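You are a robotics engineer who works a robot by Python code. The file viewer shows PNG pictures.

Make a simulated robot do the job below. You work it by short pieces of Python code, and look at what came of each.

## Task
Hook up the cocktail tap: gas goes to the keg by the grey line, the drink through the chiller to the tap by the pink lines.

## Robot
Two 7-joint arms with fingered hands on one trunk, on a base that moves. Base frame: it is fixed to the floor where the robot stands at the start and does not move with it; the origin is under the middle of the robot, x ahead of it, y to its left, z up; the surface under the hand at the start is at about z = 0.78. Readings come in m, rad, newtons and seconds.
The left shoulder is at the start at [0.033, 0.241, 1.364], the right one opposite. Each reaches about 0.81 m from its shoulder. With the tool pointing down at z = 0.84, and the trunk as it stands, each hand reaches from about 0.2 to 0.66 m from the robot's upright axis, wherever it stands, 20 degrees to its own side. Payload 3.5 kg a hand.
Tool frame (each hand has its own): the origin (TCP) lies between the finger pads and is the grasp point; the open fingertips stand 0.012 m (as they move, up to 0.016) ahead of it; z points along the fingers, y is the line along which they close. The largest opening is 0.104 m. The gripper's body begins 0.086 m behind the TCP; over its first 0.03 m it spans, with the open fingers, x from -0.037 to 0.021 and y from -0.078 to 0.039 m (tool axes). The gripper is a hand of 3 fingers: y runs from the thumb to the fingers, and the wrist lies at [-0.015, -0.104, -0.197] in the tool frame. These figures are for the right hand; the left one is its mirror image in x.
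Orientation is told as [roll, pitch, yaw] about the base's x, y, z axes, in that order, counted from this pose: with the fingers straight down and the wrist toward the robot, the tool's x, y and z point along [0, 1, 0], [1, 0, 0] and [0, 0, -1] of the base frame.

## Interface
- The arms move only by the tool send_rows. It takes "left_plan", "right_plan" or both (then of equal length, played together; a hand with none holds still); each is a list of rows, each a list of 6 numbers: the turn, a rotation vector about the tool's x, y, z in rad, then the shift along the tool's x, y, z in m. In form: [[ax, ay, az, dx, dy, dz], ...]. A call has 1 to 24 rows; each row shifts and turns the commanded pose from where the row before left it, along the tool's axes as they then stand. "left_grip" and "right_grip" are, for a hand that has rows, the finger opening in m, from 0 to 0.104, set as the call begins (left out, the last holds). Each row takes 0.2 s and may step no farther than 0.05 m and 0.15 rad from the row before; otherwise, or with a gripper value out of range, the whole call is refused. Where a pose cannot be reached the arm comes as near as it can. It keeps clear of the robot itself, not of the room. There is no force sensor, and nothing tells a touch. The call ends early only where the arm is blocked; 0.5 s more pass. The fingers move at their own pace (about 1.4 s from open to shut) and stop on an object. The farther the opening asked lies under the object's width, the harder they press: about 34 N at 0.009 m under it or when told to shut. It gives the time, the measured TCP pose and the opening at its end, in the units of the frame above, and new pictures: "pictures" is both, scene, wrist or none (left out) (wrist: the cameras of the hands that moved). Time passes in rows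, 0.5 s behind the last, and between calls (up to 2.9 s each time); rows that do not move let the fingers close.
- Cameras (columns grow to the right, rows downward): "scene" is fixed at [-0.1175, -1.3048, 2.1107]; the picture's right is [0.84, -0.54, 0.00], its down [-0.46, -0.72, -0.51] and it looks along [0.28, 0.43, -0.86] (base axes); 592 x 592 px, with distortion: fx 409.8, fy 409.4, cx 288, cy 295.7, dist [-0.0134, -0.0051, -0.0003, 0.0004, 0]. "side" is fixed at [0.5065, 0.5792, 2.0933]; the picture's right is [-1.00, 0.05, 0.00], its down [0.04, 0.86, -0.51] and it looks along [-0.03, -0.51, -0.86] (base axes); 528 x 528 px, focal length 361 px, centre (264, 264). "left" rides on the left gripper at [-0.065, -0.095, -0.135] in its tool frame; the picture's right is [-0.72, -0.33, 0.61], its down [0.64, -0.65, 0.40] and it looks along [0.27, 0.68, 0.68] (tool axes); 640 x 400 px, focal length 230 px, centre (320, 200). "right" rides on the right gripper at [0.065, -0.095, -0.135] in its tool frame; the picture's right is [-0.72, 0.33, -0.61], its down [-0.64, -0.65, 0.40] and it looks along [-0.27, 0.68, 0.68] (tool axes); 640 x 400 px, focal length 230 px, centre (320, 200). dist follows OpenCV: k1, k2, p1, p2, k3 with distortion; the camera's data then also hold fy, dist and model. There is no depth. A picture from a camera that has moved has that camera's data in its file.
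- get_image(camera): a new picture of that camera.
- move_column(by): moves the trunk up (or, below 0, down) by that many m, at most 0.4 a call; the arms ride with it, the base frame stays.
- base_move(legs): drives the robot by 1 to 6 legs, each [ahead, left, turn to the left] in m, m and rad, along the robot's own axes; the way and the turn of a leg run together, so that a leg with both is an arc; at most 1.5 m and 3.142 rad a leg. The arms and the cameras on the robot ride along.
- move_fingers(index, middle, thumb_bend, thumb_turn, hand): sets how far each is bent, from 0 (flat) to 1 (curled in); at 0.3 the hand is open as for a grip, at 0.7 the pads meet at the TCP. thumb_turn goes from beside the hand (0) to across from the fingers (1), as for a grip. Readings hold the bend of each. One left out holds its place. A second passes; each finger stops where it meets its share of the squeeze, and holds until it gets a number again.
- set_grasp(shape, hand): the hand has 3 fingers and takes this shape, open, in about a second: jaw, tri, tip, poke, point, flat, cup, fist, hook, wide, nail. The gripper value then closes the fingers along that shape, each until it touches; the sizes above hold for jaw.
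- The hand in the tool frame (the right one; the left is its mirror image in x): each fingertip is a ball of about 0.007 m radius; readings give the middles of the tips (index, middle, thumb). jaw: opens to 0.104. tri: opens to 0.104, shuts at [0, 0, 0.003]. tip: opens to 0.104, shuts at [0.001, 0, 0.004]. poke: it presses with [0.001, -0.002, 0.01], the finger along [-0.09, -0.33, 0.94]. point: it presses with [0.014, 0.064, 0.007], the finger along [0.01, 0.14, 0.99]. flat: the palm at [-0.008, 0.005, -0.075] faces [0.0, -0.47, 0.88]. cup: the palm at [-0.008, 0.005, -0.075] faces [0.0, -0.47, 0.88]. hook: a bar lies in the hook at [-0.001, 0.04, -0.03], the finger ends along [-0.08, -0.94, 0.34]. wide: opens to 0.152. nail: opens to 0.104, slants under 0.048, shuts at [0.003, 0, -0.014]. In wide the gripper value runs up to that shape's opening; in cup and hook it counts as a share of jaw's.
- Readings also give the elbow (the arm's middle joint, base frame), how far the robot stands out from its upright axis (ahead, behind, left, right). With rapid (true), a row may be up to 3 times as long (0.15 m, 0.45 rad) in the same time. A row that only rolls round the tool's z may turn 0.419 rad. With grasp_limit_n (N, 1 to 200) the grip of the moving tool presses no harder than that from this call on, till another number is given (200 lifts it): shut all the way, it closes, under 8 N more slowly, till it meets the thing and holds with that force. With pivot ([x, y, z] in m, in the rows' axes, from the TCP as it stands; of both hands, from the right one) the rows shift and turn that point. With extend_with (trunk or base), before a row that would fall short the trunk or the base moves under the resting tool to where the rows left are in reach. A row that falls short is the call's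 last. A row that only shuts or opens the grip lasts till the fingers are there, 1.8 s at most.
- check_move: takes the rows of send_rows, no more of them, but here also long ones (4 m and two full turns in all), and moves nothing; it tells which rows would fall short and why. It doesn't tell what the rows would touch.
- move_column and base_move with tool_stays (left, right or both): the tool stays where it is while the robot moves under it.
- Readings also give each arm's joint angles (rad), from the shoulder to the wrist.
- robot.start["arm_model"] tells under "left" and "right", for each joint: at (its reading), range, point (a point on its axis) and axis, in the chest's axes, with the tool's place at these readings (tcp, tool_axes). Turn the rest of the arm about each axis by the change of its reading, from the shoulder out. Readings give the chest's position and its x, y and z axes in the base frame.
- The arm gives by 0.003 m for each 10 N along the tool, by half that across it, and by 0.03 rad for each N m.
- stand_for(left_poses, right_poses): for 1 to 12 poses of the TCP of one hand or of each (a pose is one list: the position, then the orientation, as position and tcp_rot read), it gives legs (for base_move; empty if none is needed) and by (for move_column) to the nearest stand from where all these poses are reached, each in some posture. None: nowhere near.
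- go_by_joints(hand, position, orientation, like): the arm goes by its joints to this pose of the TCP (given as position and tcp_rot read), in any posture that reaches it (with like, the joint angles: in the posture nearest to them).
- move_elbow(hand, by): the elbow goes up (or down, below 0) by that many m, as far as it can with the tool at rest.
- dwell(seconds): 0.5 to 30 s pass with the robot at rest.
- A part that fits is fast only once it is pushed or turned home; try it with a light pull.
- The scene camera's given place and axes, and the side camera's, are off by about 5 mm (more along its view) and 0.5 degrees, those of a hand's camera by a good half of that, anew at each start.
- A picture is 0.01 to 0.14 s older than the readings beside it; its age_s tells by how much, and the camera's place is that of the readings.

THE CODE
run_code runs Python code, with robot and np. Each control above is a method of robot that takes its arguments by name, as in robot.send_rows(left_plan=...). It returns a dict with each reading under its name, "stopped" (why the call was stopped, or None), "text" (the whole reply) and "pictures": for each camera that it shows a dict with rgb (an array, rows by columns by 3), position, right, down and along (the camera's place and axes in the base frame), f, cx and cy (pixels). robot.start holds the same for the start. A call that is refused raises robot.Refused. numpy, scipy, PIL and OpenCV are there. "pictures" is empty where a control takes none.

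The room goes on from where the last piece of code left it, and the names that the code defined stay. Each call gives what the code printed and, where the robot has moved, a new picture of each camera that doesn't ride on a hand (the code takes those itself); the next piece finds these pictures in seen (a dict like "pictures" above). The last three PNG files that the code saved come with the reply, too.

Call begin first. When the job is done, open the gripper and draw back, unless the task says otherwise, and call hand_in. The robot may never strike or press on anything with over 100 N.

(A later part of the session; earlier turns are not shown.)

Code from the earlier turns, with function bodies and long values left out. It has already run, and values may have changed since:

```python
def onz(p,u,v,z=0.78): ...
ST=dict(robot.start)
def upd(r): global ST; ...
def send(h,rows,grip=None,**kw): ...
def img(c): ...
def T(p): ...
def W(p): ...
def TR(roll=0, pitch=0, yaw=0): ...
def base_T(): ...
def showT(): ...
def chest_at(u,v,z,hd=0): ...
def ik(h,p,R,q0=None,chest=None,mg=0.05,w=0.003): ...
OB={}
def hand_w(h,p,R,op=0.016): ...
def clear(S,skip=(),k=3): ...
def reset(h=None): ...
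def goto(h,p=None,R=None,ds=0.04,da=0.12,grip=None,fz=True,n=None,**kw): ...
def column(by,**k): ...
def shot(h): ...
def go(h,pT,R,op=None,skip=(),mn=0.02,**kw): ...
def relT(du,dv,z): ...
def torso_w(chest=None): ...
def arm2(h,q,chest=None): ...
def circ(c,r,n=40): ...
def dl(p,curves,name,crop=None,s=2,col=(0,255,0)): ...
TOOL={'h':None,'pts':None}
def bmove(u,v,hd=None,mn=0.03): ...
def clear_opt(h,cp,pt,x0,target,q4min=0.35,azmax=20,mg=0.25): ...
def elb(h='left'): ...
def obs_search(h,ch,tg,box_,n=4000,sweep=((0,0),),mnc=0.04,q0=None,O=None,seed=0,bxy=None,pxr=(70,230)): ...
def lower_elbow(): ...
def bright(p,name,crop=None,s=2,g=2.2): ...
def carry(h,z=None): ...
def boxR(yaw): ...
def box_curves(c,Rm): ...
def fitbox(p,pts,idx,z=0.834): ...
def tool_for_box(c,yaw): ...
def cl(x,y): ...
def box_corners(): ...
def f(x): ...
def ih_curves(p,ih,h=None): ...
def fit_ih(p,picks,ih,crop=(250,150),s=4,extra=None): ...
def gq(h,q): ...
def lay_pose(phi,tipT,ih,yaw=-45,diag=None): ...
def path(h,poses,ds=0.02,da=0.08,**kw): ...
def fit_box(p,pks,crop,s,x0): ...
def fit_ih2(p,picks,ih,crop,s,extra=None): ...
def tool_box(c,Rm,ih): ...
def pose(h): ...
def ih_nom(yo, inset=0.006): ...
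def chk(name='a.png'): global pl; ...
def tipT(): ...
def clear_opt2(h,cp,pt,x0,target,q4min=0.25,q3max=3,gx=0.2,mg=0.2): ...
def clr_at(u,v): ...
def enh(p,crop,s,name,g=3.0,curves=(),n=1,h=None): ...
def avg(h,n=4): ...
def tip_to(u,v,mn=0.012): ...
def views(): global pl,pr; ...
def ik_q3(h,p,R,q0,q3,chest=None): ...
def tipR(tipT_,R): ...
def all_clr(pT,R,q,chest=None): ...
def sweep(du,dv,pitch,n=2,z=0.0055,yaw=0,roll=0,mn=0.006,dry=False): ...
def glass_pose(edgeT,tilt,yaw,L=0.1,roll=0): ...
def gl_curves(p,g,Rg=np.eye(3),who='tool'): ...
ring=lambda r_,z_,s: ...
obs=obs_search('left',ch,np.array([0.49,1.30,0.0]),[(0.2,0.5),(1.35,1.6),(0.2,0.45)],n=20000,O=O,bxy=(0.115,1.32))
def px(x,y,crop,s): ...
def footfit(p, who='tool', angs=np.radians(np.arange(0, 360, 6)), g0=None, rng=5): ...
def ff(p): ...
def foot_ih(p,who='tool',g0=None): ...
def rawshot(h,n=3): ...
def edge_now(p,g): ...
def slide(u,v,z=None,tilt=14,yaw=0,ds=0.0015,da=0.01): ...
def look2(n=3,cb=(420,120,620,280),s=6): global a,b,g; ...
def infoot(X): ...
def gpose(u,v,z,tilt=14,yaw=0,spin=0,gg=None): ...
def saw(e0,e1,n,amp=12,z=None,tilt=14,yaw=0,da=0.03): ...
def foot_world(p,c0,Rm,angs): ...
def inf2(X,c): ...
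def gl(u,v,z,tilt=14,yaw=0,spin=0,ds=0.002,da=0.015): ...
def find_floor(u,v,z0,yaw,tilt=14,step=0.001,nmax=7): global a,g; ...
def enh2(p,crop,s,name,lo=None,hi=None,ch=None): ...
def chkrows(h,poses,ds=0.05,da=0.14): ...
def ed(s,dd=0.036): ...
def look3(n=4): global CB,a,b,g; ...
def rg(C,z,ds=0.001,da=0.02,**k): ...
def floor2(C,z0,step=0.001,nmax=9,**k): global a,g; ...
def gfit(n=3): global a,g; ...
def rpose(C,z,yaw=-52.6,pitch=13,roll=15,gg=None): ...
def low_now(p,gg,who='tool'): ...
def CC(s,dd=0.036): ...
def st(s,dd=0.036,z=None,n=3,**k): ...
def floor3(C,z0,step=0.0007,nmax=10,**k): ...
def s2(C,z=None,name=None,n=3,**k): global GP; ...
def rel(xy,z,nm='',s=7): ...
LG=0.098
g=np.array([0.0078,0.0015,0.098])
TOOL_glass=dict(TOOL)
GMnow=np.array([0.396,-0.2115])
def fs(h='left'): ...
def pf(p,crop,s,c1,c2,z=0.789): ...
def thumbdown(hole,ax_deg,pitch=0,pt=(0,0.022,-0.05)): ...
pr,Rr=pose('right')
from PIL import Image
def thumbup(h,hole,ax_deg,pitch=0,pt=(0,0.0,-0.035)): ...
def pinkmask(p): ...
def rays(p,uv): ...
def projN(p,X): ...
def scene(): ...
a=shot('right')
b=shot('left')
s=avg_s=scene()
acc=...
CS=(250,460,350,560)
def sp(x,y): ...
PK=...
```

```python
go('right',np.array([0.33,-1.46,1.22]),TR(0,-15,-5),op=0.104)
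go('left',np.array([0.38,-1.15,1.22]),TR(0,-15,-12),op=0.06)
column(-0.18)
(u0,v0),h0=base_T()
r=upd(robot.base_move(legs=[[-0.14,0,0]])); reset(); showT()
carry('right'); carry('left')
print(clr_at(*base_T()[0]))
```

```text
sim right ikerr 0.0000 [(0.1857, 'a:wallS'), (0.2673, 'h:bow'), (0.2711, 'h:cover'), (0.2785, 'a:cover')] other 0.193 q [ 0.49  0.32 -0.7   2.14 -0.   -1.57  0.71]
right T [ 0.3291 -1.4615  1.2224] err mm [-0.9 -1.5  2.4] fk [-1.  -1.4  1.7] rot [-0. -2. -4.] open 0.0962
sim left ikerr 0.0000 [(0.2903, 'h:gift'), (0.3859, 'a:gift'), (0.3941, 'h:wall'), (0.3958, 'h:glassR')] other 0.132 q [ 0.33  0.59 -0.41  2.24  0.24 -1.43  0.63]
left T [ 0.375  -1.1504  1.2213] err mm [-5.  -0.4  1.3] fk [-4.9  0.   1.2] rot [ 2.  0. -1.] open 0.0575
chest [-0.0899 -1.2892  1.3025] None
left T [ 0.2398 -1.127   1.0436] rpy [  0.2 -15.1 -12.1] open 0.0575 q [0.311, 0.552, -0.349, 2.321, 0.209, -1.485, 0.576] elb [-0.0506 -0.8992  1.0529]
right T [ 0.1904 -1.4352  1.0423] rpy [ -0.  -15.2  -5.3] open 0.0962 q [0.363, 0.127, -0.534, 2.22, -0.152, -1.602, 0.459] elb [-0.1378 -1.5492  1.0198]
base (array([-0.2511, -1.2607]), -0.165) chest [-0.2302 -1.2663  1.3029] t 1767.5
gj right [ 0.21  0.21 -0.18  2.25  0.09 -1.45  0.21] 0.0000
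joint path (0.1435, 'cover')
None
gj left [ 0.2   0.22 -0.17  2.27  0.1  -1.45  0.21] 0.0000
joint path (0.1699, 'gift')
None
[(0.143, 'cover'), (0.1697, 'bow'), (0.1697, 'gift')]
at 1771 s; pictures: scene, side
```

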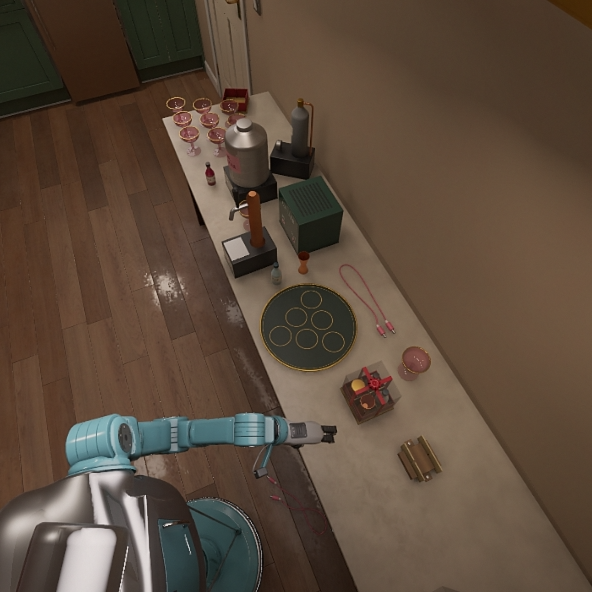

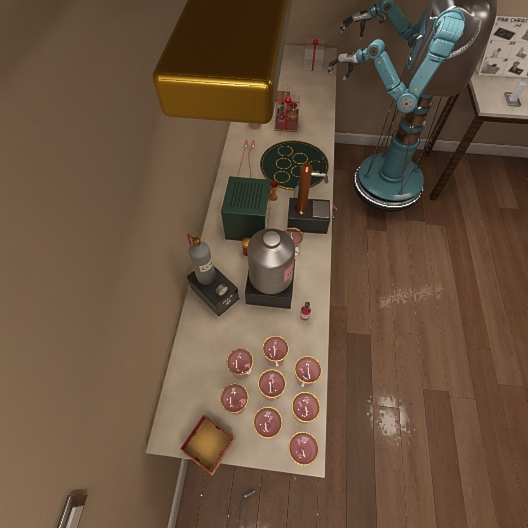

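```python
import linecache
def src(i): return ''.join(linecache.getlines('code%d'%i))
hits=[i for i in range(1,362) if 'glassM' in src(i) and ('pop' in src(i))]
print(hits)
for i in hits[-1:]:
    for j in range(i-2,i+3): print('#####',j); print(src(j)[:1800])
```

```text
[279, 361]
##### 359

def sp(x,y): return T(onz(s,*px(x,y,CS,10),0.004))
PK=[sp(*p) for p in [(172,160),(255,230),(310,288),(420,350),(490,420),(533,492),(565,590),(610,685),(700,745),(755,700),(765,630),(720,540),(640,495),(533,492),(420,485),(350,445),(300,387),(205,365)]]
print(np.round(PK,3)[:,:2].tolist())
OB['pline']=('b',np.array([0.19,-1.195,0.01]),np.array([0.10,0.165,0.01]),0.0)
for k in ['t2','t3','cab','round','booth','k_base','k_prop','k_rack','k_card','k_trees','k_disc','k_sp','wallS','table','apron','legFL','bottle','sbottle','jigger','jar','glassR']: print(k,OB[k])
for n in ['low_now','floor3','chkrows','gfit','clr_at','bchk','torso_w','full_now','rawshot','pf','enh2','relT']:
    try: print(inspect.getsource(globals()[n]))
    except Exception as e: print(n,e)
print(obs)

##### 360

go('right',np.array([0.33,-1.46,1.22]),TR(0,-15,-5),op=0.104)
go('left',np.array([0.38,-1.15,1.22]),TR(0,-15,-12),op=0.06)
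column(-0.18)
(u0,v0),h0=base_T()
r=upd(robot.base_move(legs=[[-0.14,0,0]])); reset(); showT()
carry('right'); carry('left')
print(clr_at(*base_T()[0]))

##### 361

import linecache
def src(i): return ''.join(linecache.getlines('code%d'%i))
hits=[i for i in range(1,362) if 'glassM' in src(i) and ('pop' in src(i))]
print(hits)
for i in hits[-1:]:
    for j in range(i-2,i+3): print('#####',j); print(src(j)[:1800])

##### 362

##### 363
at 1771 s; pictures: none, as the robot has not moved
```

```python
bmove(-0.27,-0.9,None,mn=0.05)
bmove(-0.42,-0.6,None,mn=0.05)
bmove(-0.42,0.0,0,mn=0.05)
go('left',relT(0.36,0.26,1.04),TR(0,-10,-5))
go('right',relT(0.42,-0.21,1.04),TR(0,-5,0),op=0.104)
bmove(-0.12,0.0,0,mn=0.03)
go('right',[GMnow[0],GMnow[1],0.96],TR(0,0,0),op=0.104)
upd(robot.dwell(seconds=0.5)); pr=shot('right')
dl(pr,[circ([GMnow[0],GMnow[1],0.885],0.044),circ([GMnow[0],GMnow[1],0.782],0.035)],'a.png',(120,120,420,400),3)
```

```text
bchk [(0.0844, 't2'), (0.1074, 'pline'), (0.143, 'cover')]
base [-0.264  -0.9073] -9.3
bchk [(0.1401, 'pline'), (0.1706, 'spout'), (0.2041, 'tapb')]
base [-0.4242 -0.6037] -9.0
bchk [(0.1654, 'spout'), (0.2037, 'tapb'), (0.244, 'tower')]
bchk [(0.1634, 'spout'), (0.2095, 'tapb'), (0.2304, 'g2')]
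base [-0.4227 -0.0008] 1.1
sim left ikerr 0.0228 [(0.2521, 'h:g2'), (0.296, 'h:table'), (0.3002, 'h:bottle'), (0.316, 'h:g5')] other 0.254 q [ 0.    0.4   0.12  2.51  0.46 -1.62  0.18]
Traceback (most recent call last):
  File "code363", line 5, in <module>
    go('left',relT(0.36,0.26,1.04),TR(0,-10,-5))
    ~~^^^^^^^^^^^^^^^^^^^^^^^^^^^^^^^^^^^^^^^^^^
  File "code18", line 18, in go
    if E>0.004 or c<mn or po<0.015: raise RuntimeError('unsafe')
                                    ^^^^^^^^^^^^^^^^^^^^^^^^^^^^
RuntimeError: unsafe
at 1784 s; pictures: scene, side
```

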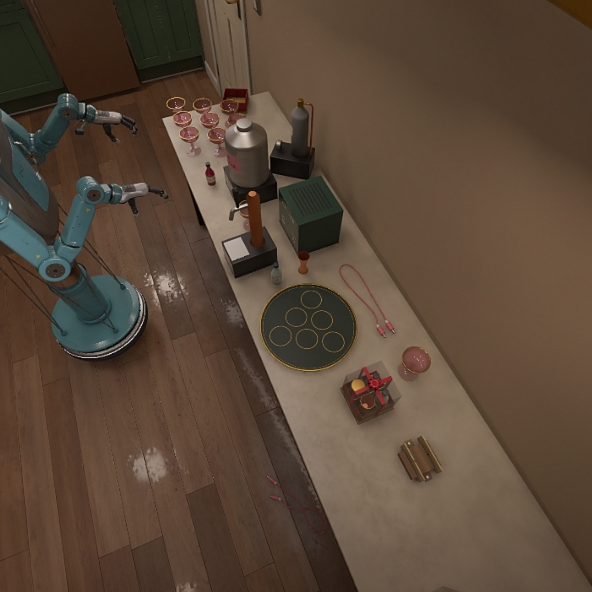

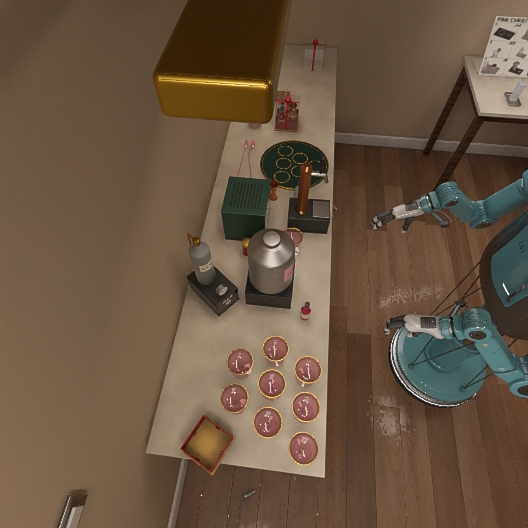

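```python
go('left',relT(0.43,0.28,1.03),TR(0,-10,0))
go('right',relT(0.45,-0.21,1.02),TR(0,-5,0),op=0.104)
bmove(-0.12,0.0,None,mn=0.03)
go('right',[GMnow[0],GMnow[1],0.96],TR(0,0,0),op=0.104)
upd(robot.dwell(seconds=0.5)); pr=shot('right')
dl(pr,[circ([GMnow[0],GMnow[1],0.885],0.044),circ([GMnow[0],GMnow[1],0.782],0.035)],'a.png',(120,120,420,400),3)
```

```text
sim left ikerr 0.0000 [(0.2382, 'h:g2'), (0.278, 'h:g5'), (0.2903, 'h:table'), (0.3854, 'a:g2')] other 0.273 q [ 0.13  0.35  0.06  2.35  0.31 -1.58  0.19]
left T [0.0012 0.2872 1.0318] err mm [-0.4 -0.5  1.8] fk [-0.2 -1.2  2.7] rot [ 5. -5. -0.] open 0.0575
sim right ikerr 0.0000 [(0.2263, 'h:spout'), (0.2339, 'h:tapb'), (0.2651, 'h:table'), (0.311, 'a:spout')] other 0.305 q [ 0.29  0.19 -0.18  2.24  0.06 -1.71  0.28]
right T [ 0.03   -0.2006  1.0202] err mm [-1.4  0.9  0.2] fk [-0.4  0.5  0.7] rot [-0. -1. -1.] open 0.0962
bchk [(0.0885, 'keg'), (0.107, 'spout'), (0.1138, 'g2')]
base [-0.1295 -0.0038] 0.9
sim right ikerr 0.0000 [(0.0429, 'h:chil'), (0.0631, 'h:glassM'), (0.0784, 'a:spout'), (0.0831, 'h:keg')] other 0.310 q [ 0.43  0.22 -0.22  1.83  0.13 -1.51  0.28]
right T [ 0.3948 -0.2102  0.9605] err mm [-1.2  1.3  0.5] fk [-1.1 -0.5  1.3] rot [-5.  3.  2.] open 0.0962
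at 1794 s; pictures: scene, side, a.png
```

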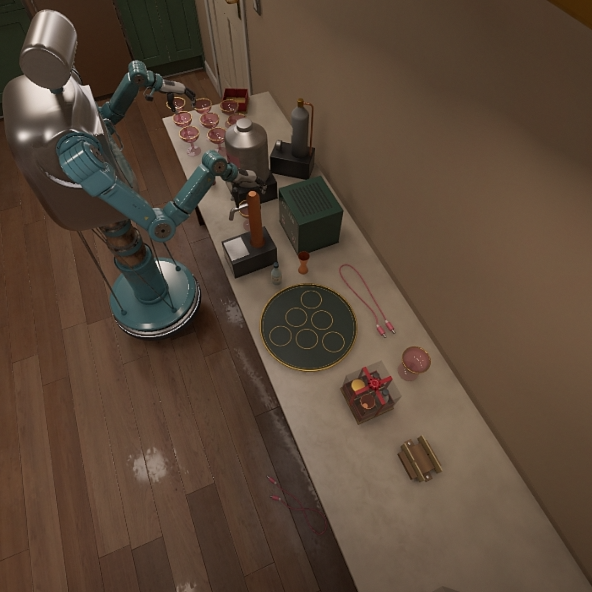

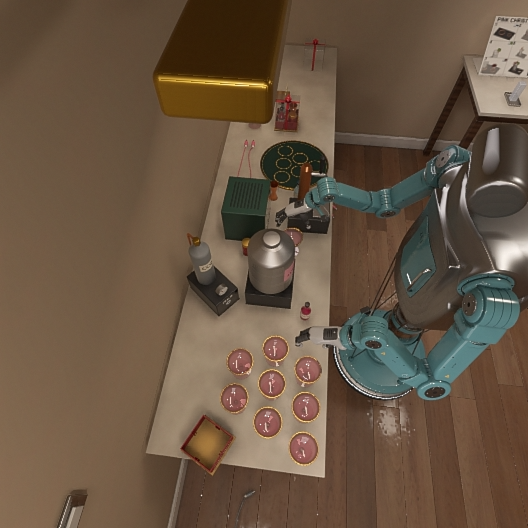

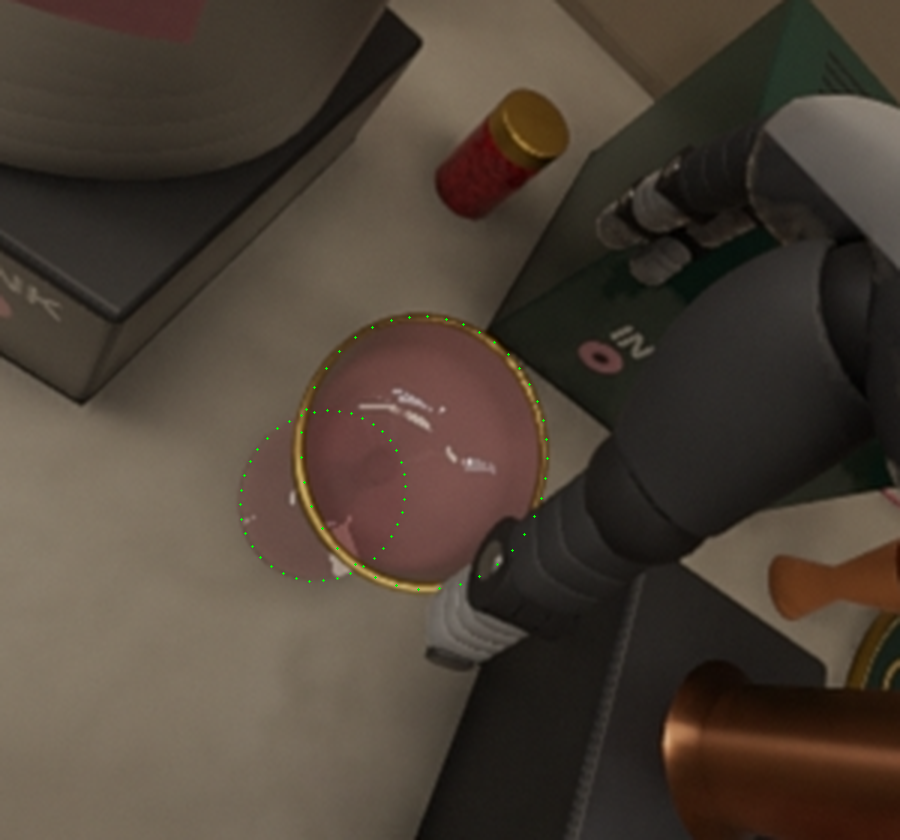

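```python
pg=np.array([GMnow[0],GMnow[1]+0.001,0.882])
go('right',pg+[0,0,0.03],TR(0,0,0),skip=('glassM',),ds=0.02)
goto('right',W(pg),TR(0,0,0),ds=0.006)
upd(robot.dwell(seconds=0.5)); print(T(pose('right')[0])-pg)
send('right',[[0,0,0,0,0,0]]*5,grip=0.06,grasp_limit_n=6); print(ST['right_opening'],ST['right_fingertips'])
send('right',[[0,0,0,0,0,0]]*3,grasp_limit_n=10); print(ST['right_opening'],ST['right_fingertips'])
pr0=shot('right'); t,R=pr0['tool']; GIH=R.T@(W([*GMnow[:2],0.78])-t); print(GIH)
send('right',[[0,0,0,0,0,-0.005]]*4); upd(robot.dwell(seconds=0.5)); print(ST['right_opening'])
pr=shot('right'); dl(pr,gl_curves(pr,GIH),'b.png',(200,170,380,330),5)
```

```text
sim right ikerr 0.0000 [(0.0439, 'h:chil'), (0.0807, 'a:spout'), (0.0818, 'h:keg'), (0.0855, 'h:jar')] other 0.334 q [ 0.36  0.21 -0.24  1.73  0.1  -1.35  0.29]
right T [ 0.3959 -0.2106  0.9126] err mm [-0.1 -0.1  0.6] fk [-0.1 -1.1  1.5] rot [ 6. -2.  0.] open 0.0962
right T [ 0.3965 -0.2132  0.8831] err mm [ 0.5 -2.7  1.1] fk [-0.3 -3.5  0.2] rot [ 4.  0. -0.] open 0.0962
[ 0.0004 -0.003   0.0016]
0.0804 [[0.0055, 0.0478, 0.0035], [-0.0108, 0.0471, 0.0037], [-0.0007, -0.0488, 0.0026]]
0.0796 [[0.0064, 0.0476, 0.0038], [-0.0108, 0.0471, 0.0037], [-0.0007, -0.0488, 0.0026]]
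[ 0.001  -0.0002  0.1026]
0.0796
at 1804 s; pictures: scene, side, b.png
```

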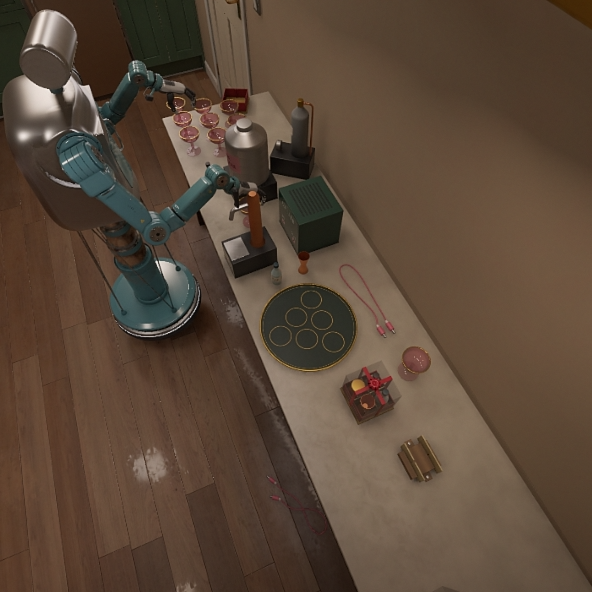

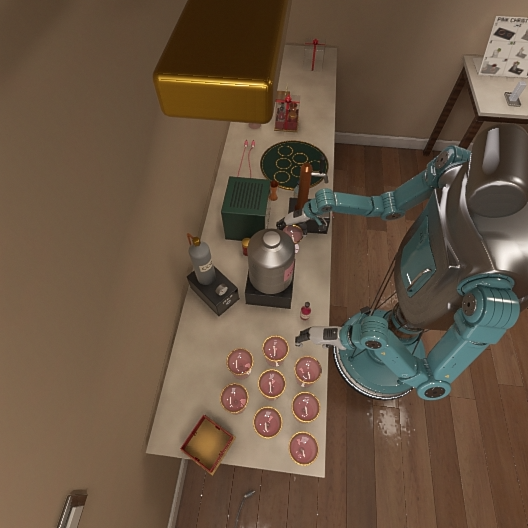

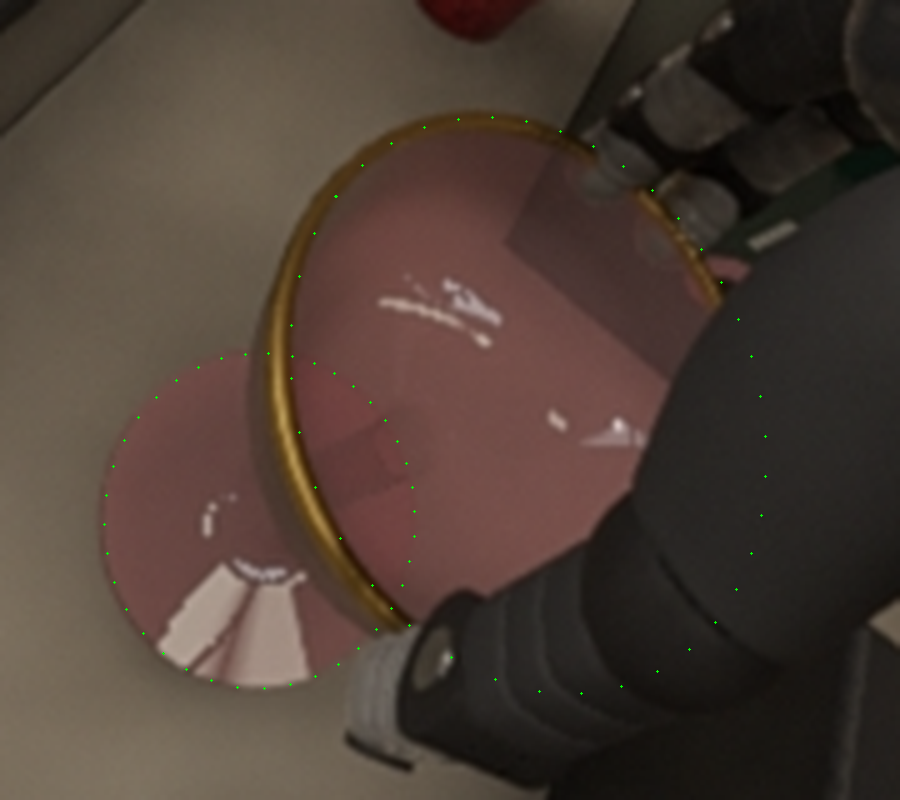

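```python
OBglassM=OB.pop('glassM'); TOOL.update(TOOL_glass)
reset('right'); go('right',[0.39,-0.21,0.99],TR(0,0,0),ds=0.02)
bmove(-0.42,0.0,None,mn=0.03)
print(ST['right_opening'], LG, g)
LG=0.1026; g=np.array([0.001,0.0,LG])
XC=np.array([0.21,-1.226])
for hd in (50,60,70):
  for (bu,bv) in ((-0.20,-1.375),(-0.18,-1.33),(-0.16,-1.38),(-0.2,-1.30)):
    ch=chest_at(bu,bv,0.9074,hd)
    out=[]
    for C,yaw in (((0.17,-1.27),65),((0.19,-1.23),65),((0.17,-1.27),35)):
        p,R=rpose(C,0,yaw=yaw,pitch=13,roll=0)
        q,e=ik('right',W(p),R,[0.5,0.05,0,0.5,0,-0.3,0],ch,mg=0.02)
        cam=p+T(R@np.array([0.065,-0.095,-0.135]))
        out.append('q4 %.2f e %.3f cam %.3f'%(q[3],e,np.hypot(cam[0]-bu,cam[1]-bv)))
    S=np.vstack([torso_w(ch),arm2('right',q,ch),[[*W([bu,bv,0.1]),0.243]]])
    print(hd,bu,bv,out,clear(S,skip=('pline',)))
```

```text
sim right ikerr 0.0000 [(0.0519, 'h:chil'), (0.08, 'a:spout'), (0.0829, 'h:keg'), (0.0929, 'a:tower')] other 0.325 q [ 0.46  0.21 -0.22  1.9   0.14 -1.61  0.28]
right T [ 0.3915 -0.211   0.9884] err mm [ 1.5 -1.  -1.6] fk [ 1.2 -1.5 -1.1] rot [-4.  1.  0.] open 0.0796
bchk [(0.0629, 'chil'), (0.0652, 'kegb'), (0.07, 'keg')]
base [-0.4174  0.    ] 0.8
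0.0778 0.098 [0.0078 0.0015 0.098 ]
50 -0.2 -1.375 ['q4 0.27 e 0.000 cam 0.311', 'q4 0.20 e 0.009 cam 0.344', 'q4 0.33 e 0.000 cam 0.330'] [(0.0635, 'table'), (0.0939, 'apron'), (0.137, 't2')]
50 -0.18 -1.33 ['q4 0.49 e 0.000 cam 0.280', 'q4 0.31 e 0.000 cam 0.309', 'q4 0.51 e 0.000 cam 0.295'] [(0.0533, 'table'), (0.0842, 'apron'), (0.157, 't2')]
50 -0.16 -1.38 ['q4 0.38 e 0.000 cam 0.275', 'q4 0.20 e 0.006 cam 0.310', 'q4 0.37 e 0.000 cam 0.296'] [(0.0335, 'table'), (0.0651, 'apron'), (0.177, 't2')]
50 -0.2 -1.3 ['q4 0.46 e 0.000 cam 0.296', 'q4 0.33 e 0.000 cam 0.321', 'q4 0.51 e 0.000 cam 0.307'] [(0.0671, 'table'), (0.0975, 'apron'), (0.137, 't2')]
60 -0.2 -1.375 ['q4 0.44 e 0.000 cam 0.311', 'q4 0.22 e 0.001 cam 0.344', 'q4 0.48 e 0.000 cam 0.330'] [(0.0697, 'table'), (0.1, 'apron'), (0.137, 't2')]
60 -0.18 -1.33 ['q4 0.49 e 0.000 cam 0.280', 'q4 0.45 e 0.000 cam 0.309', 'q4 0.52 e 0.000 cam 0.295'] [(0.0533, 'table'), (0.0843, 'apron'), (0.157, 't2')]
60 -0.16 -1.38 ['q4 0.52 e 0.000 cam 0.275', 'q4 0.39 e 0.000 cam 0.310', 'q4 0.52 e 0.000 cam 0.296'] [(0.0404, 'table'), (0.0718, 'apron'), (0.177, 't2')]
60 -0.2 -1.3 ['q4 0.39 e 0.000 cam 0.296', 'q4 0.37 e 0.000 cam 0.321', 'q4 0.46 e 0.000 cam 0.307'] [(0.0647, 'table'), (0.0953, 'apron'), (0.137, 't2')]
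70 -0.2 -1.375 ['q4 0.39 e 0.000 cam 0.311', 'q4 0.28 e 0.000 cam 0.344', 'q4 0.46 e 0.000 cam 0.330'] [(0.075, 'table'), (0.1053, 'apron'), (0.137, 't2')]
70 -0.18 -1.33 ['q4 0.33 e 0.000 cam 0.280', 'q4 0.38 e 0.000 cam 0.309', 'q4 0.41 e 0.000 cam 0.295'] [(0.0561, 'table'), (0.0863, 'apron'), (0.157, 't2')]
70 -0.16 -1.38 ['q4 0.51 e 0.000 cam 0.275', 'q4 0.47 e 0.000 cam 0.310', 'q4 0.53 e 0.000 cam 0.296'] [(0.0472, 'table'), (0.0785, 'apron'), (0.177, 't2')]
70 -0.2 -1.3 ['q4 0.20 e 0.006 cam 0.296', 'q4 0.21 e 0.003 cam 0.321', 'q4 0.21 e 0.003 cam 0.307'] [(0.0659, 'table'), (0.0889, 'apron'), (0.137, 't2')]
at 1808 s; pictures: scene, side
```

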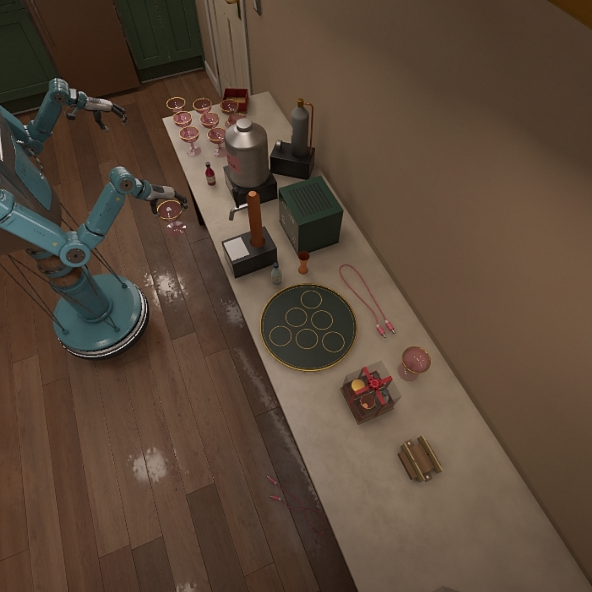

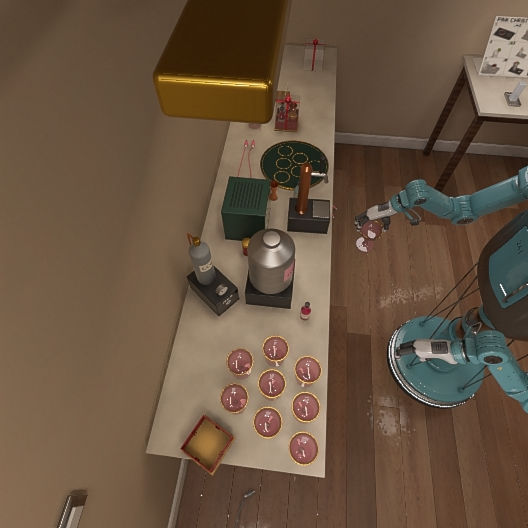

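```python
upd(robot.dwell(seconds=3)); fs('right')
pr2=rawshot('right',3)
upd(robot.dwell(seconds=15)); fs('right')
pr3=rawshot('right',3)
im=[Image.fromarray(np.clip(p['rgb'].astype(float)*1.6,0,255).astype(np.uint8)).crop((210,180,360,320)).resize((600,560),Image.LANCZOS) for p in (pr,pr2,pr3)]
M=Image.new('RGB',(1800,560)); [M.paste(x,(600*i,0)) for i,x in enumerate(im)]; M.save('a.png')
print(foot_ih(pr2,'tc',g),foot_ih(pr3,'tc',g))
```

```text
jaw 0.0779 [0.39, 0.4, 0.41, 0.98] [[0.0062, 0.0481, 0.0033], [-0.0108, 0.0471, 0.0037], [0.0006, -0.0484, 0.0032]]
jaw 0.0781 [0.39, 0.39, 0.41, 0.99] [[0.0062, 0.0481, 0.0033], [-0.0108, 0.0471, 0.0037], [-0.0007, -0.0482, 0.003]]
(array([ 0.0024, -0.0001,  0.1026]), np.float64(0.6784729789512793)) (array([ 0.002 , -0.0001,  0.1026]), np.float64(0.6951674036020861))
at 1826 s; pictures: scene, side, a.png
```

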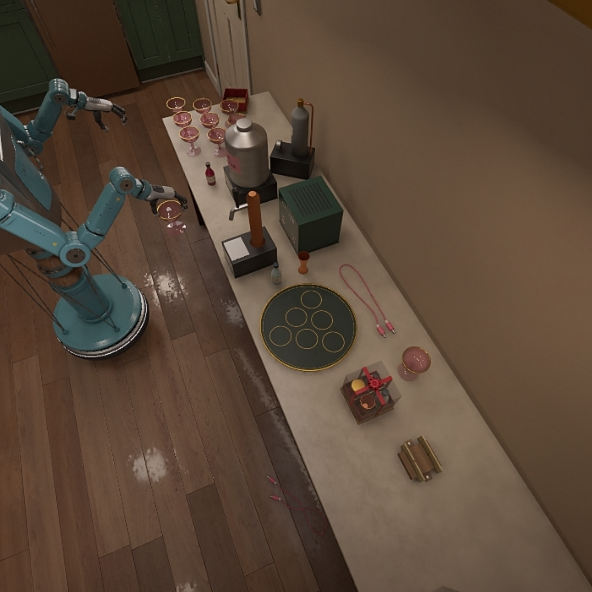

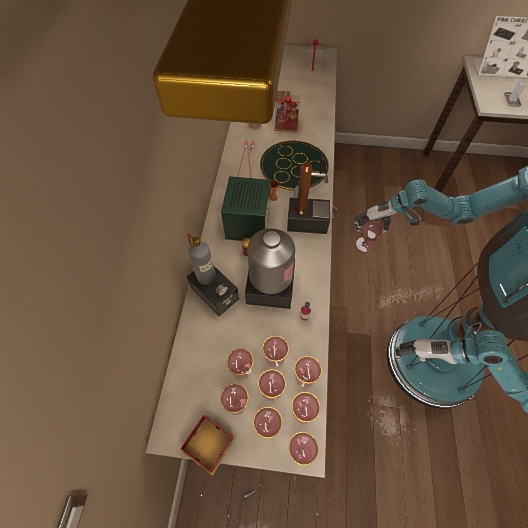

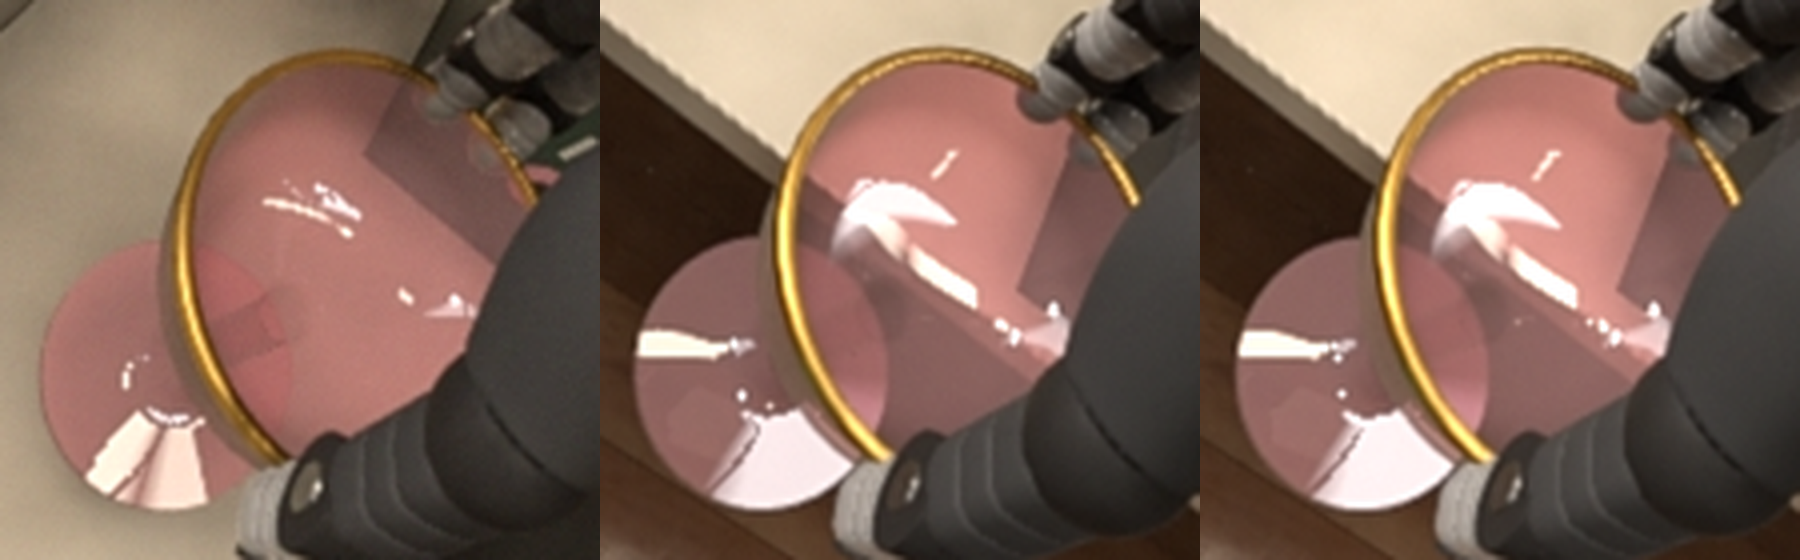

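```python
bmove(-0.50,-0.35,None,mn=0.05)
bmove(-0.50,-0.35,60,mn=0.05)
go('right',relT(0.40,-0.27,0.74),TR(0,0,50),ds=0.025,da=0.08)
go('left',relT(0.40,0.27,0.78),TR(0,0,60),op=0.016)
column(-0.2)
column(ST['trunk travel left (down, up)'][0]); showT(); print(ST['trunk travel left (down, up)'],ST['stands out'])
print(gfit())
```

```text
bchk [(0.1324, 'tapb'), (0.1367, 'spout'), (0.1367, 'table')]
base [-0.4967 -0.3513] 1.3
bchk [(0.1428, 'spout'), (0.1451, 'tapb'), (0.1614, 'table')]
bchk [(0.2567, 'table'), (0.2902, 'apron'), (0.3205, 'bottle')]
base [-0.5038 -0.3552] 59.8
sim right ikerr 0.0000 [(0.2311, 'h:table'), (0.2577, 'h:apron'), (0.2949, 'a:table'), (0.3195, 'a:tapb')] other 0.330 q [-0.1   0.23 -0.14  1.62 -0.06 -0.82  0.44]
right T [-0.0691 -0.1468  0.7386] err mm [-0.  -1.2 -1.4] fk [-0.4 -1.7 -0.1] rot [-2.  1.  5.] open 0.0793
sim left ikerr 0.0000 [(0.3357, 'a:round'), (0.5133, 'h:round'), (0.7158, 'h:table'), (0.7431, 'h:apron')] other 0.340 q [-0.12  0.23 -0.07  1.77  0.13 -0.92  0.14]
left T [-0.5319  0.1265  0.7849] err mm [3.1 0.3 4.9] fk [2.8 0.3 6.7] rot [ 2.  3. -1.] open 0.0162
chest [-0.4617 -0.2835  1.1037] None
chest [-0.4169 -0.206   0.9087] None
left T [-0.5328  0.1253  0.3848] rpy [ 0.2  0.  60.1] open 0.0151 q [-0.192, 0.241, -0.01, 2.11, 0.061, -0.778, 0.192] elb [-0.76   -0.1747  0.6515]
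right T [-0.0685 -0.1451  0.3438] rpy [ 0.1  0.2 50.2] open 0.0806 q [-0.15, 0.07, 0.04, 1.95, -0.072, -0.679, 0.248] elb [-0.2605 -0.4569  0.64  ]
base (array([-0.5033, -0.3554]), 1.043) chest [-0.4169 -0.206   0.9087] t 1843.1
[0.0, 0.754] [0.468, 0.24, 0.369, 0.314]
[0.0049 0.0012 0.1026]
at 1843 s; pictures: scene, side
```

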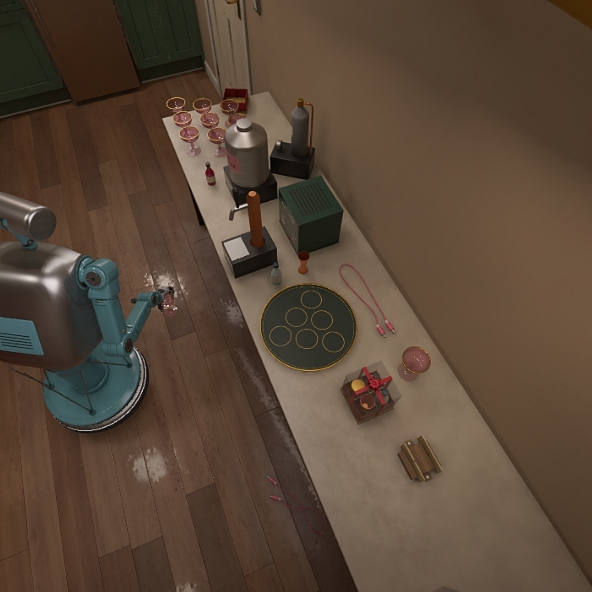

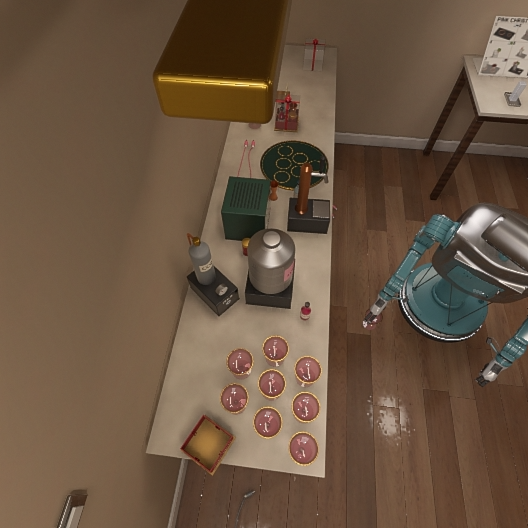

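```python
p,R=rpose(relT(0.33,-0.22,0)[:2],0.07,yaw=60,pitch=8,roll=0)
go('right',p,R,ds=0.02,da=0.06)
go('left',relT(0.36,0.22,0.25),TR(0,0,50))
showT()
BU,BV=-0.19,-1.345
ch=chest_at(BU,BV,0.9087,60)
p,R=rpose((0.17,-1.26),0,yaw=65,pitch=13,roll=0)
q,e=ik('right',W(p),R,[0.5,0.05,0,0.5,0,-0.3,0],ch,mg=0.02); print(q,e)
O=np.vstack([hand_w('right',W(p),R,0.082),arm2('right',q,ch)])
obs2=obs_search('left',ch,np.array([0.20,-1.23,0.0]),[(-0.15,0.2),(-1.15,-0.85),(0.18,0.45)],n=20000,O=O,bxy=(BU,BV))
```

```text
sim right ikerr 0.0000 [(0.3646, 'a:table'), (0.3657, 'a:apron'), (0.3687, 'h:apron'), (0.3754, 'h:table')] other 0.336 q [ 0.09  0.05 -0.07  1.15 -0.12 -0.24  0.19]
right T [-0.1356 -0.1748  0.1784] err mm [ 0.6 -2.7  1.5] fk [ 0.1 -2.3  1.5] rot [-3. -5.  1.] open 0.0806
sim left ikerr 0.0000 [(0.3538, 'a:round'), (0.5223, 'h:round'), (0.761, 'h:table'), (0.7686, 'h:apron')] other 0.284 q [-0.07  0.19 -0.18  1.54  0.   -0.31  0.1 ]
left T [-0.5119  0.0661  0.25  ] err mm [ 0.2 -0.3  0. ] fk [-1.1 -1.1 -0. ] rot [-1. -3.  1.] open 0.0151
left T [-0.5119  0.0661  0.25  ] rpy [-0.2 -0.1 50.1] open 0.0151 q [-0.079, 0.192, -0.178, 1.545, 0.003, -0.305, 0.101] elb [-0.728  -0.1609  0.6316]
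right T [-0.1355 -0.1749  0.1787] rpy [-0.3  8.  60. ] open 0.0806 q [0.091, 0.145, -0.229, 1.178, -0.353, -0.283, 0.592] elb [-0.2145 -0.409   0.6127]
base (array([-0.5033, -0.3554]), 1.043) chest [-0.4173 -0.2062  0.907 ] t 1846.9
[ 0.3401  0.1556 -0.3048  0.4407  0.0178  0.154   0.2414] 0.00010891254197903452
0.405 cam [ 0.    -1.148  0.343] tcp [ 0.1176 -1.0608  0.2421] [528. 149.] [ 0.58 -0.15 -1.15  0.78 -0.91 -0.26  0.77] 0.2889 0.033
0.409 cam [ 0.037 -1.144  0.364] tcp [ 0.0117 -1.1043  0.1934] [496. 155.] [ 0.5  -0.15 -1.    0.77 -0.21 -0.71  1.18] 0.2837 0.024
0.409 cam [-0.024 -1.14   0.331] tcp [ 0.0286 -1.0381  0.1953] [508.  83.] [ 0.45 -0.15 -0.84  0.78 -0.69 -0.41  0.59] 0.2794 0.018
0.412 cam [-0.028 -1.143  0.332] tcp [ 0.0658 -1.0432  0.2192] [483.  87.] [ 0.46 -0.15 -0.93  0.82 -0.77 -0.35  0.36] 0.2799 0.017
at 1847 s; pictures: scene, side
```

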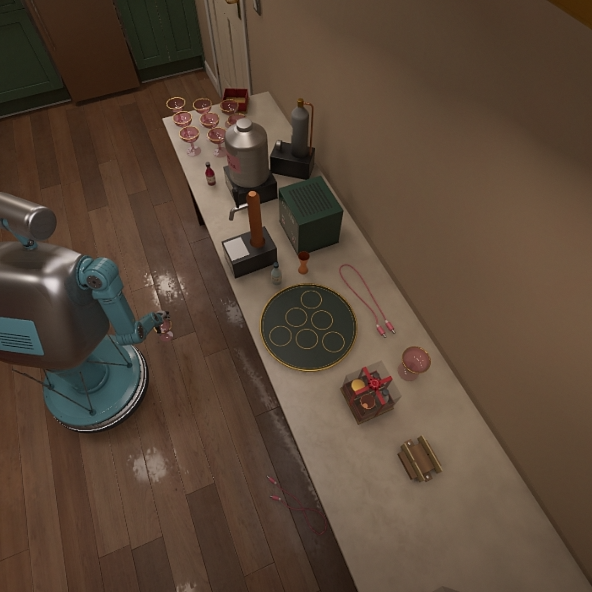

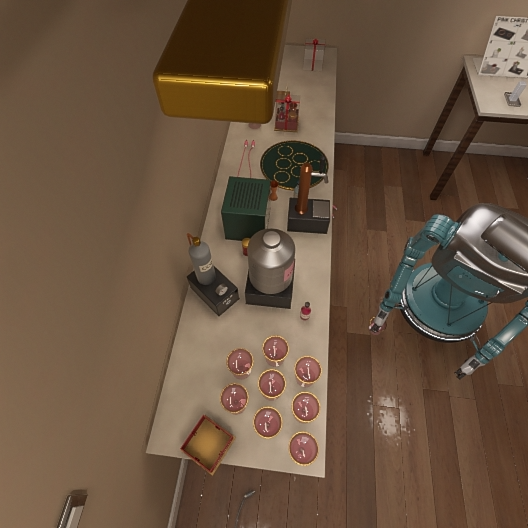

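```python
bmove(-0.25,-0.95,None,mn=0.05)
bmove(-0.215,-1.22,None,mn=0.04)
upd(robot.dwell(seconds=0.5)); a1=rawshot('right',6); enh(a1,(0,0,640,400),2,'a.png',g=3.0)
bmove(-0.20,-1.345,None,mn=0.035)
upd(robot.dwell(seconds=0.5)); a2=rawshot('right',6); enh(a2,(0,0,640,400),2,'b.png',g=3.0)
showT()
```

```text
bchk [(0.1153, 'pline'), (0.1169, 'table'), (0.147, 'apron')]
base [-0.2543 -0.9322] 60.0
bchk [(0.0532, 'pline'), (0.0794, 'table'), (0.1103, 'apron')]
base [-0.2233 -1.2246] 59.9
bchk [(0.0533, 'pline'), (0.0646, 'table'), (0.0957, 'apron')]
base [-0.1993 -1.3395] 59.8
left T [-0.2076 -0.9248  0.2505] rpy [-0.1  0.1 50.3] open 0.0151 q [-0.079, 0.194, -0.178, 1.546, 0.005, -0.309, 0.103] elb [-0.4246 -1.152   0.6294]
right T [ 0.1693 -1.1653  0.1794] rpy [-0.2  8.  60. ] open 0.0789 q [0.091, 0.145, -0.229, 1.178, -0.353, -0.283, 0.592] elb [ 0.095  -1.397   0.6119]
base (array([-0.1993, -1.3399]), 1.044) chest [-0.1106 -1.1968  0.9064] t 1855.1
at 1855 s; pictures: scene, side, a.png, b.png
```

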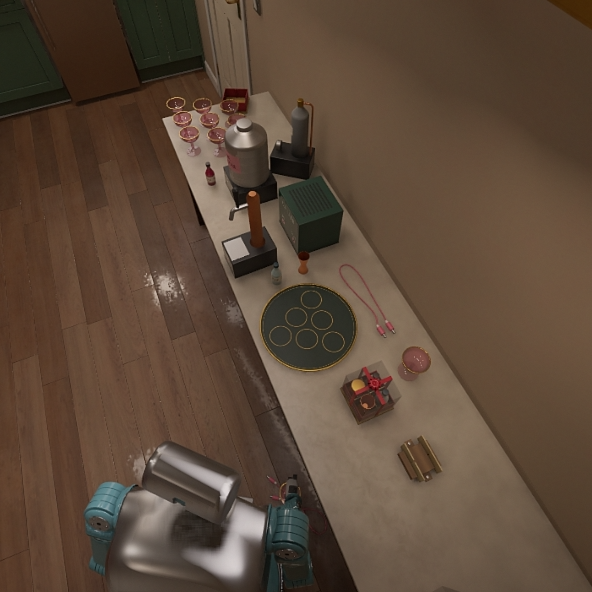

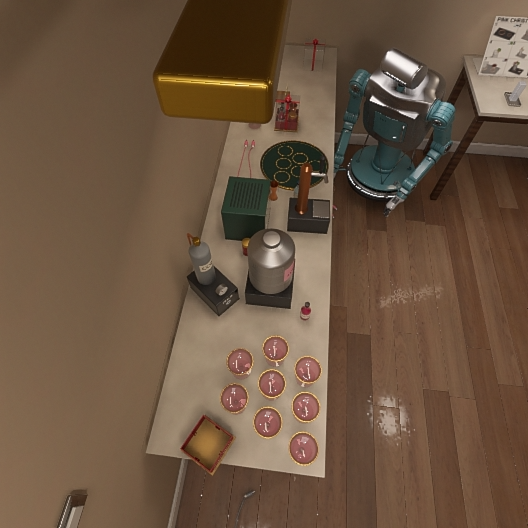

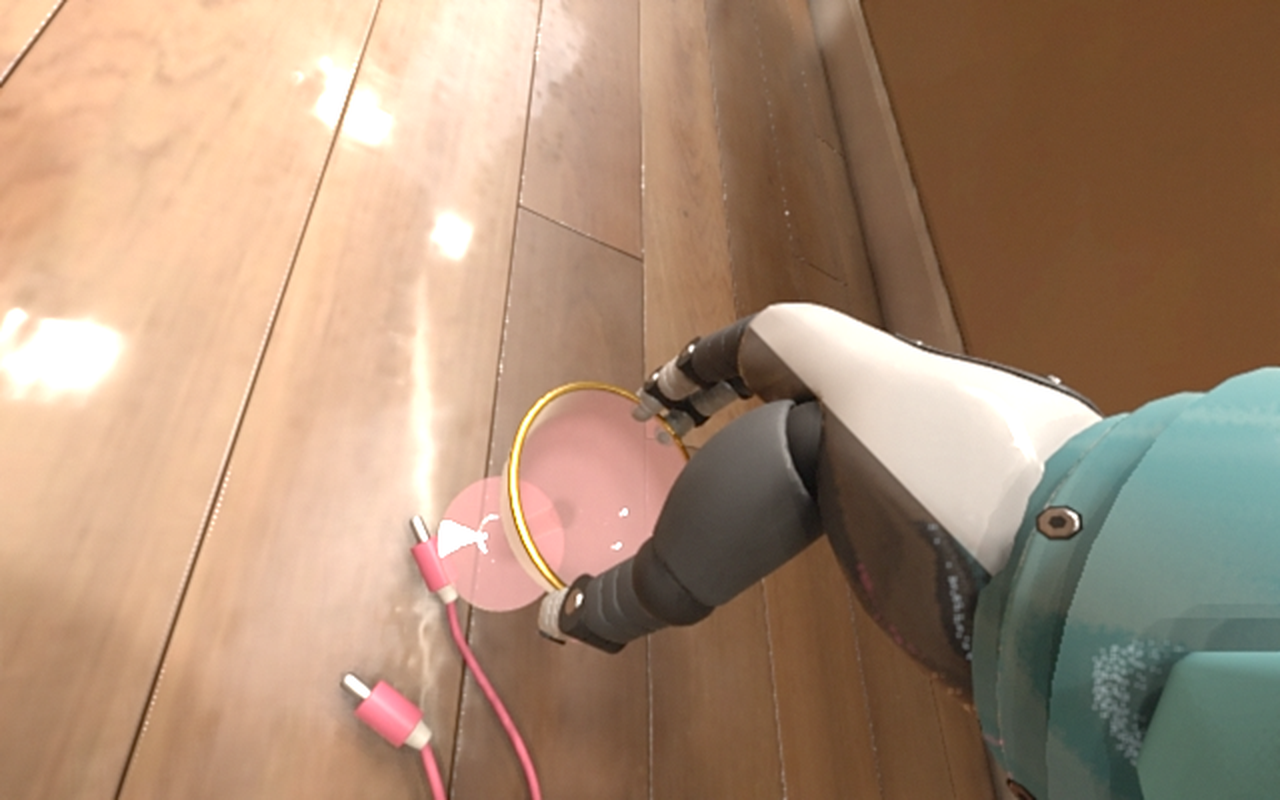

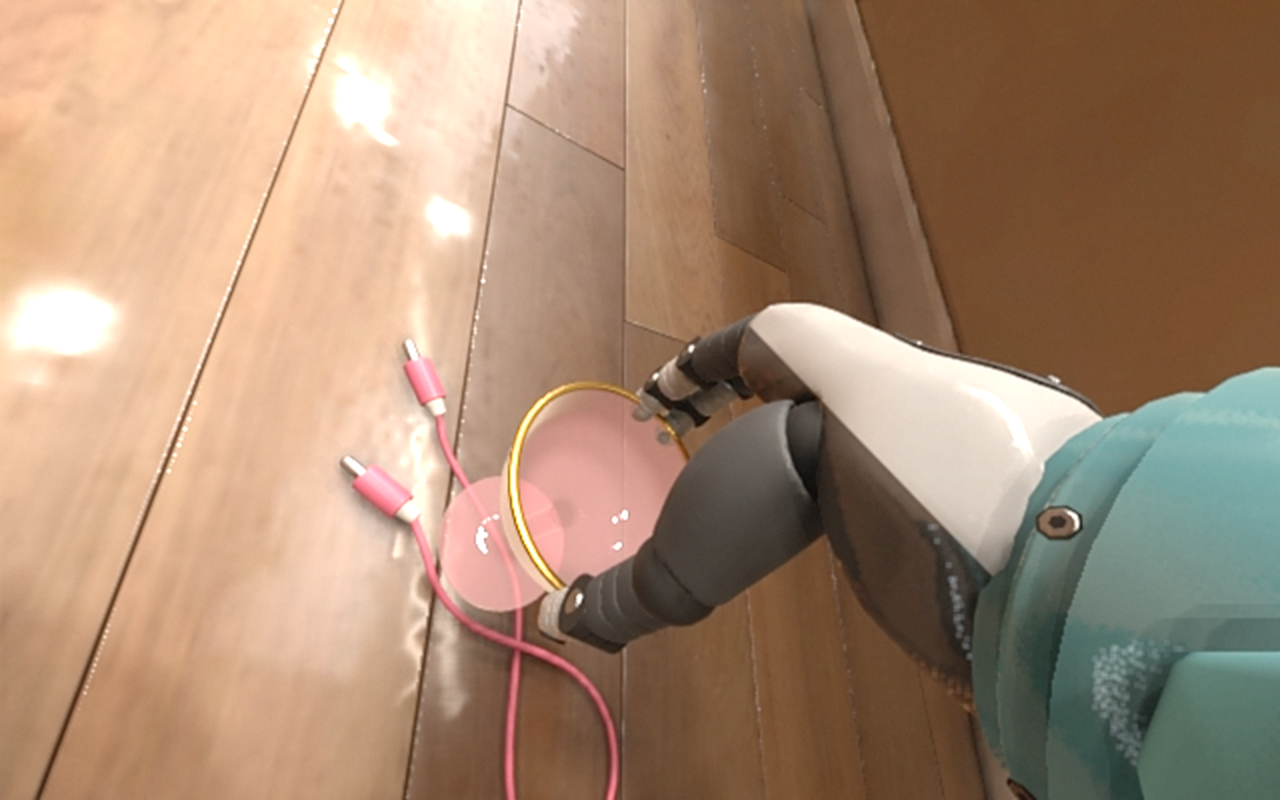

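```python
pL,RL,qL=obs2[2]
go('left',pL,RL,op=0.016,skip=('pline',))
p,R=rpose((0.215,-1.29),0.04,yaw=60,pitch=10,roll=0)
go('right',p,R,ds=0.012,da=0.05,skip=('pline',),mn=0.02)
upd(robot.dwell(seconds=0.5)); a=rawshot('right',6); b=rawshot('left',6)
enh(a,(120,130,340,380),4,'a.png',g=2.5); enh(b,(400,40,640,260),4,'b.png',g=2.5)
showT()
```

```text
sim left ikerr 0.0001 [(0.1337, 'a:t2'), (0.3549, 'h:t2'), (0.3606, 'a:apron'), (0.3668, 'h:apron')] other 0.062 q [ 0.34 -0.38 -0.23  0.76 -0.73 -0.24 -0.03]
left T [ 0.0284 -1.0376  0.196 ] err mm [-0.2  0.5  0.7] fk [ 1.8 -0.2 -0. ] rot [ 1. -2. -2.] open 0.0151
sim right ikerr 0.0000 [(0.0294, 'a:table'), (0.0476, 'a:apron'), (0.2071, 'a:cover'), (0.2803, 'h:apron')] other 0.091 q [ 0.09  0.34 -0.26  0.9  -0.24  0.02  0.66]
right T [ 0.2275 -1.2757  0.1488] err mm [-0.1  2.3  1.3] fk [-0.2  1.7  0.9] rot [-3. -0. -1.] open 0.0799
left T [ 0.028  -1.0375  0.196 ] rpy [ 7.   6.2 17.6] open 0.0151 q [0.695, -0.07, -1.466, 0.757, -0.468, -0.564, 1.072] elb [-0.2358 -1.0327  0.6038]
right T [ 0.2276 -1.2757  0.1485] rpy [-0.2 10.3 59.9] open 0.0798 q [0.093, 0.34, -0.271, 0.906, -0.215, 0.009, 0.644] elb [ 0.1434 -1.4207  0.6212]
base (array([-0.1992, -1.34  ]), 1.044) chest [-0.1105 -1.1967  0.9061] t 1862.0
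at 1862 s; pictures: scene, side, a.png, b.png
```

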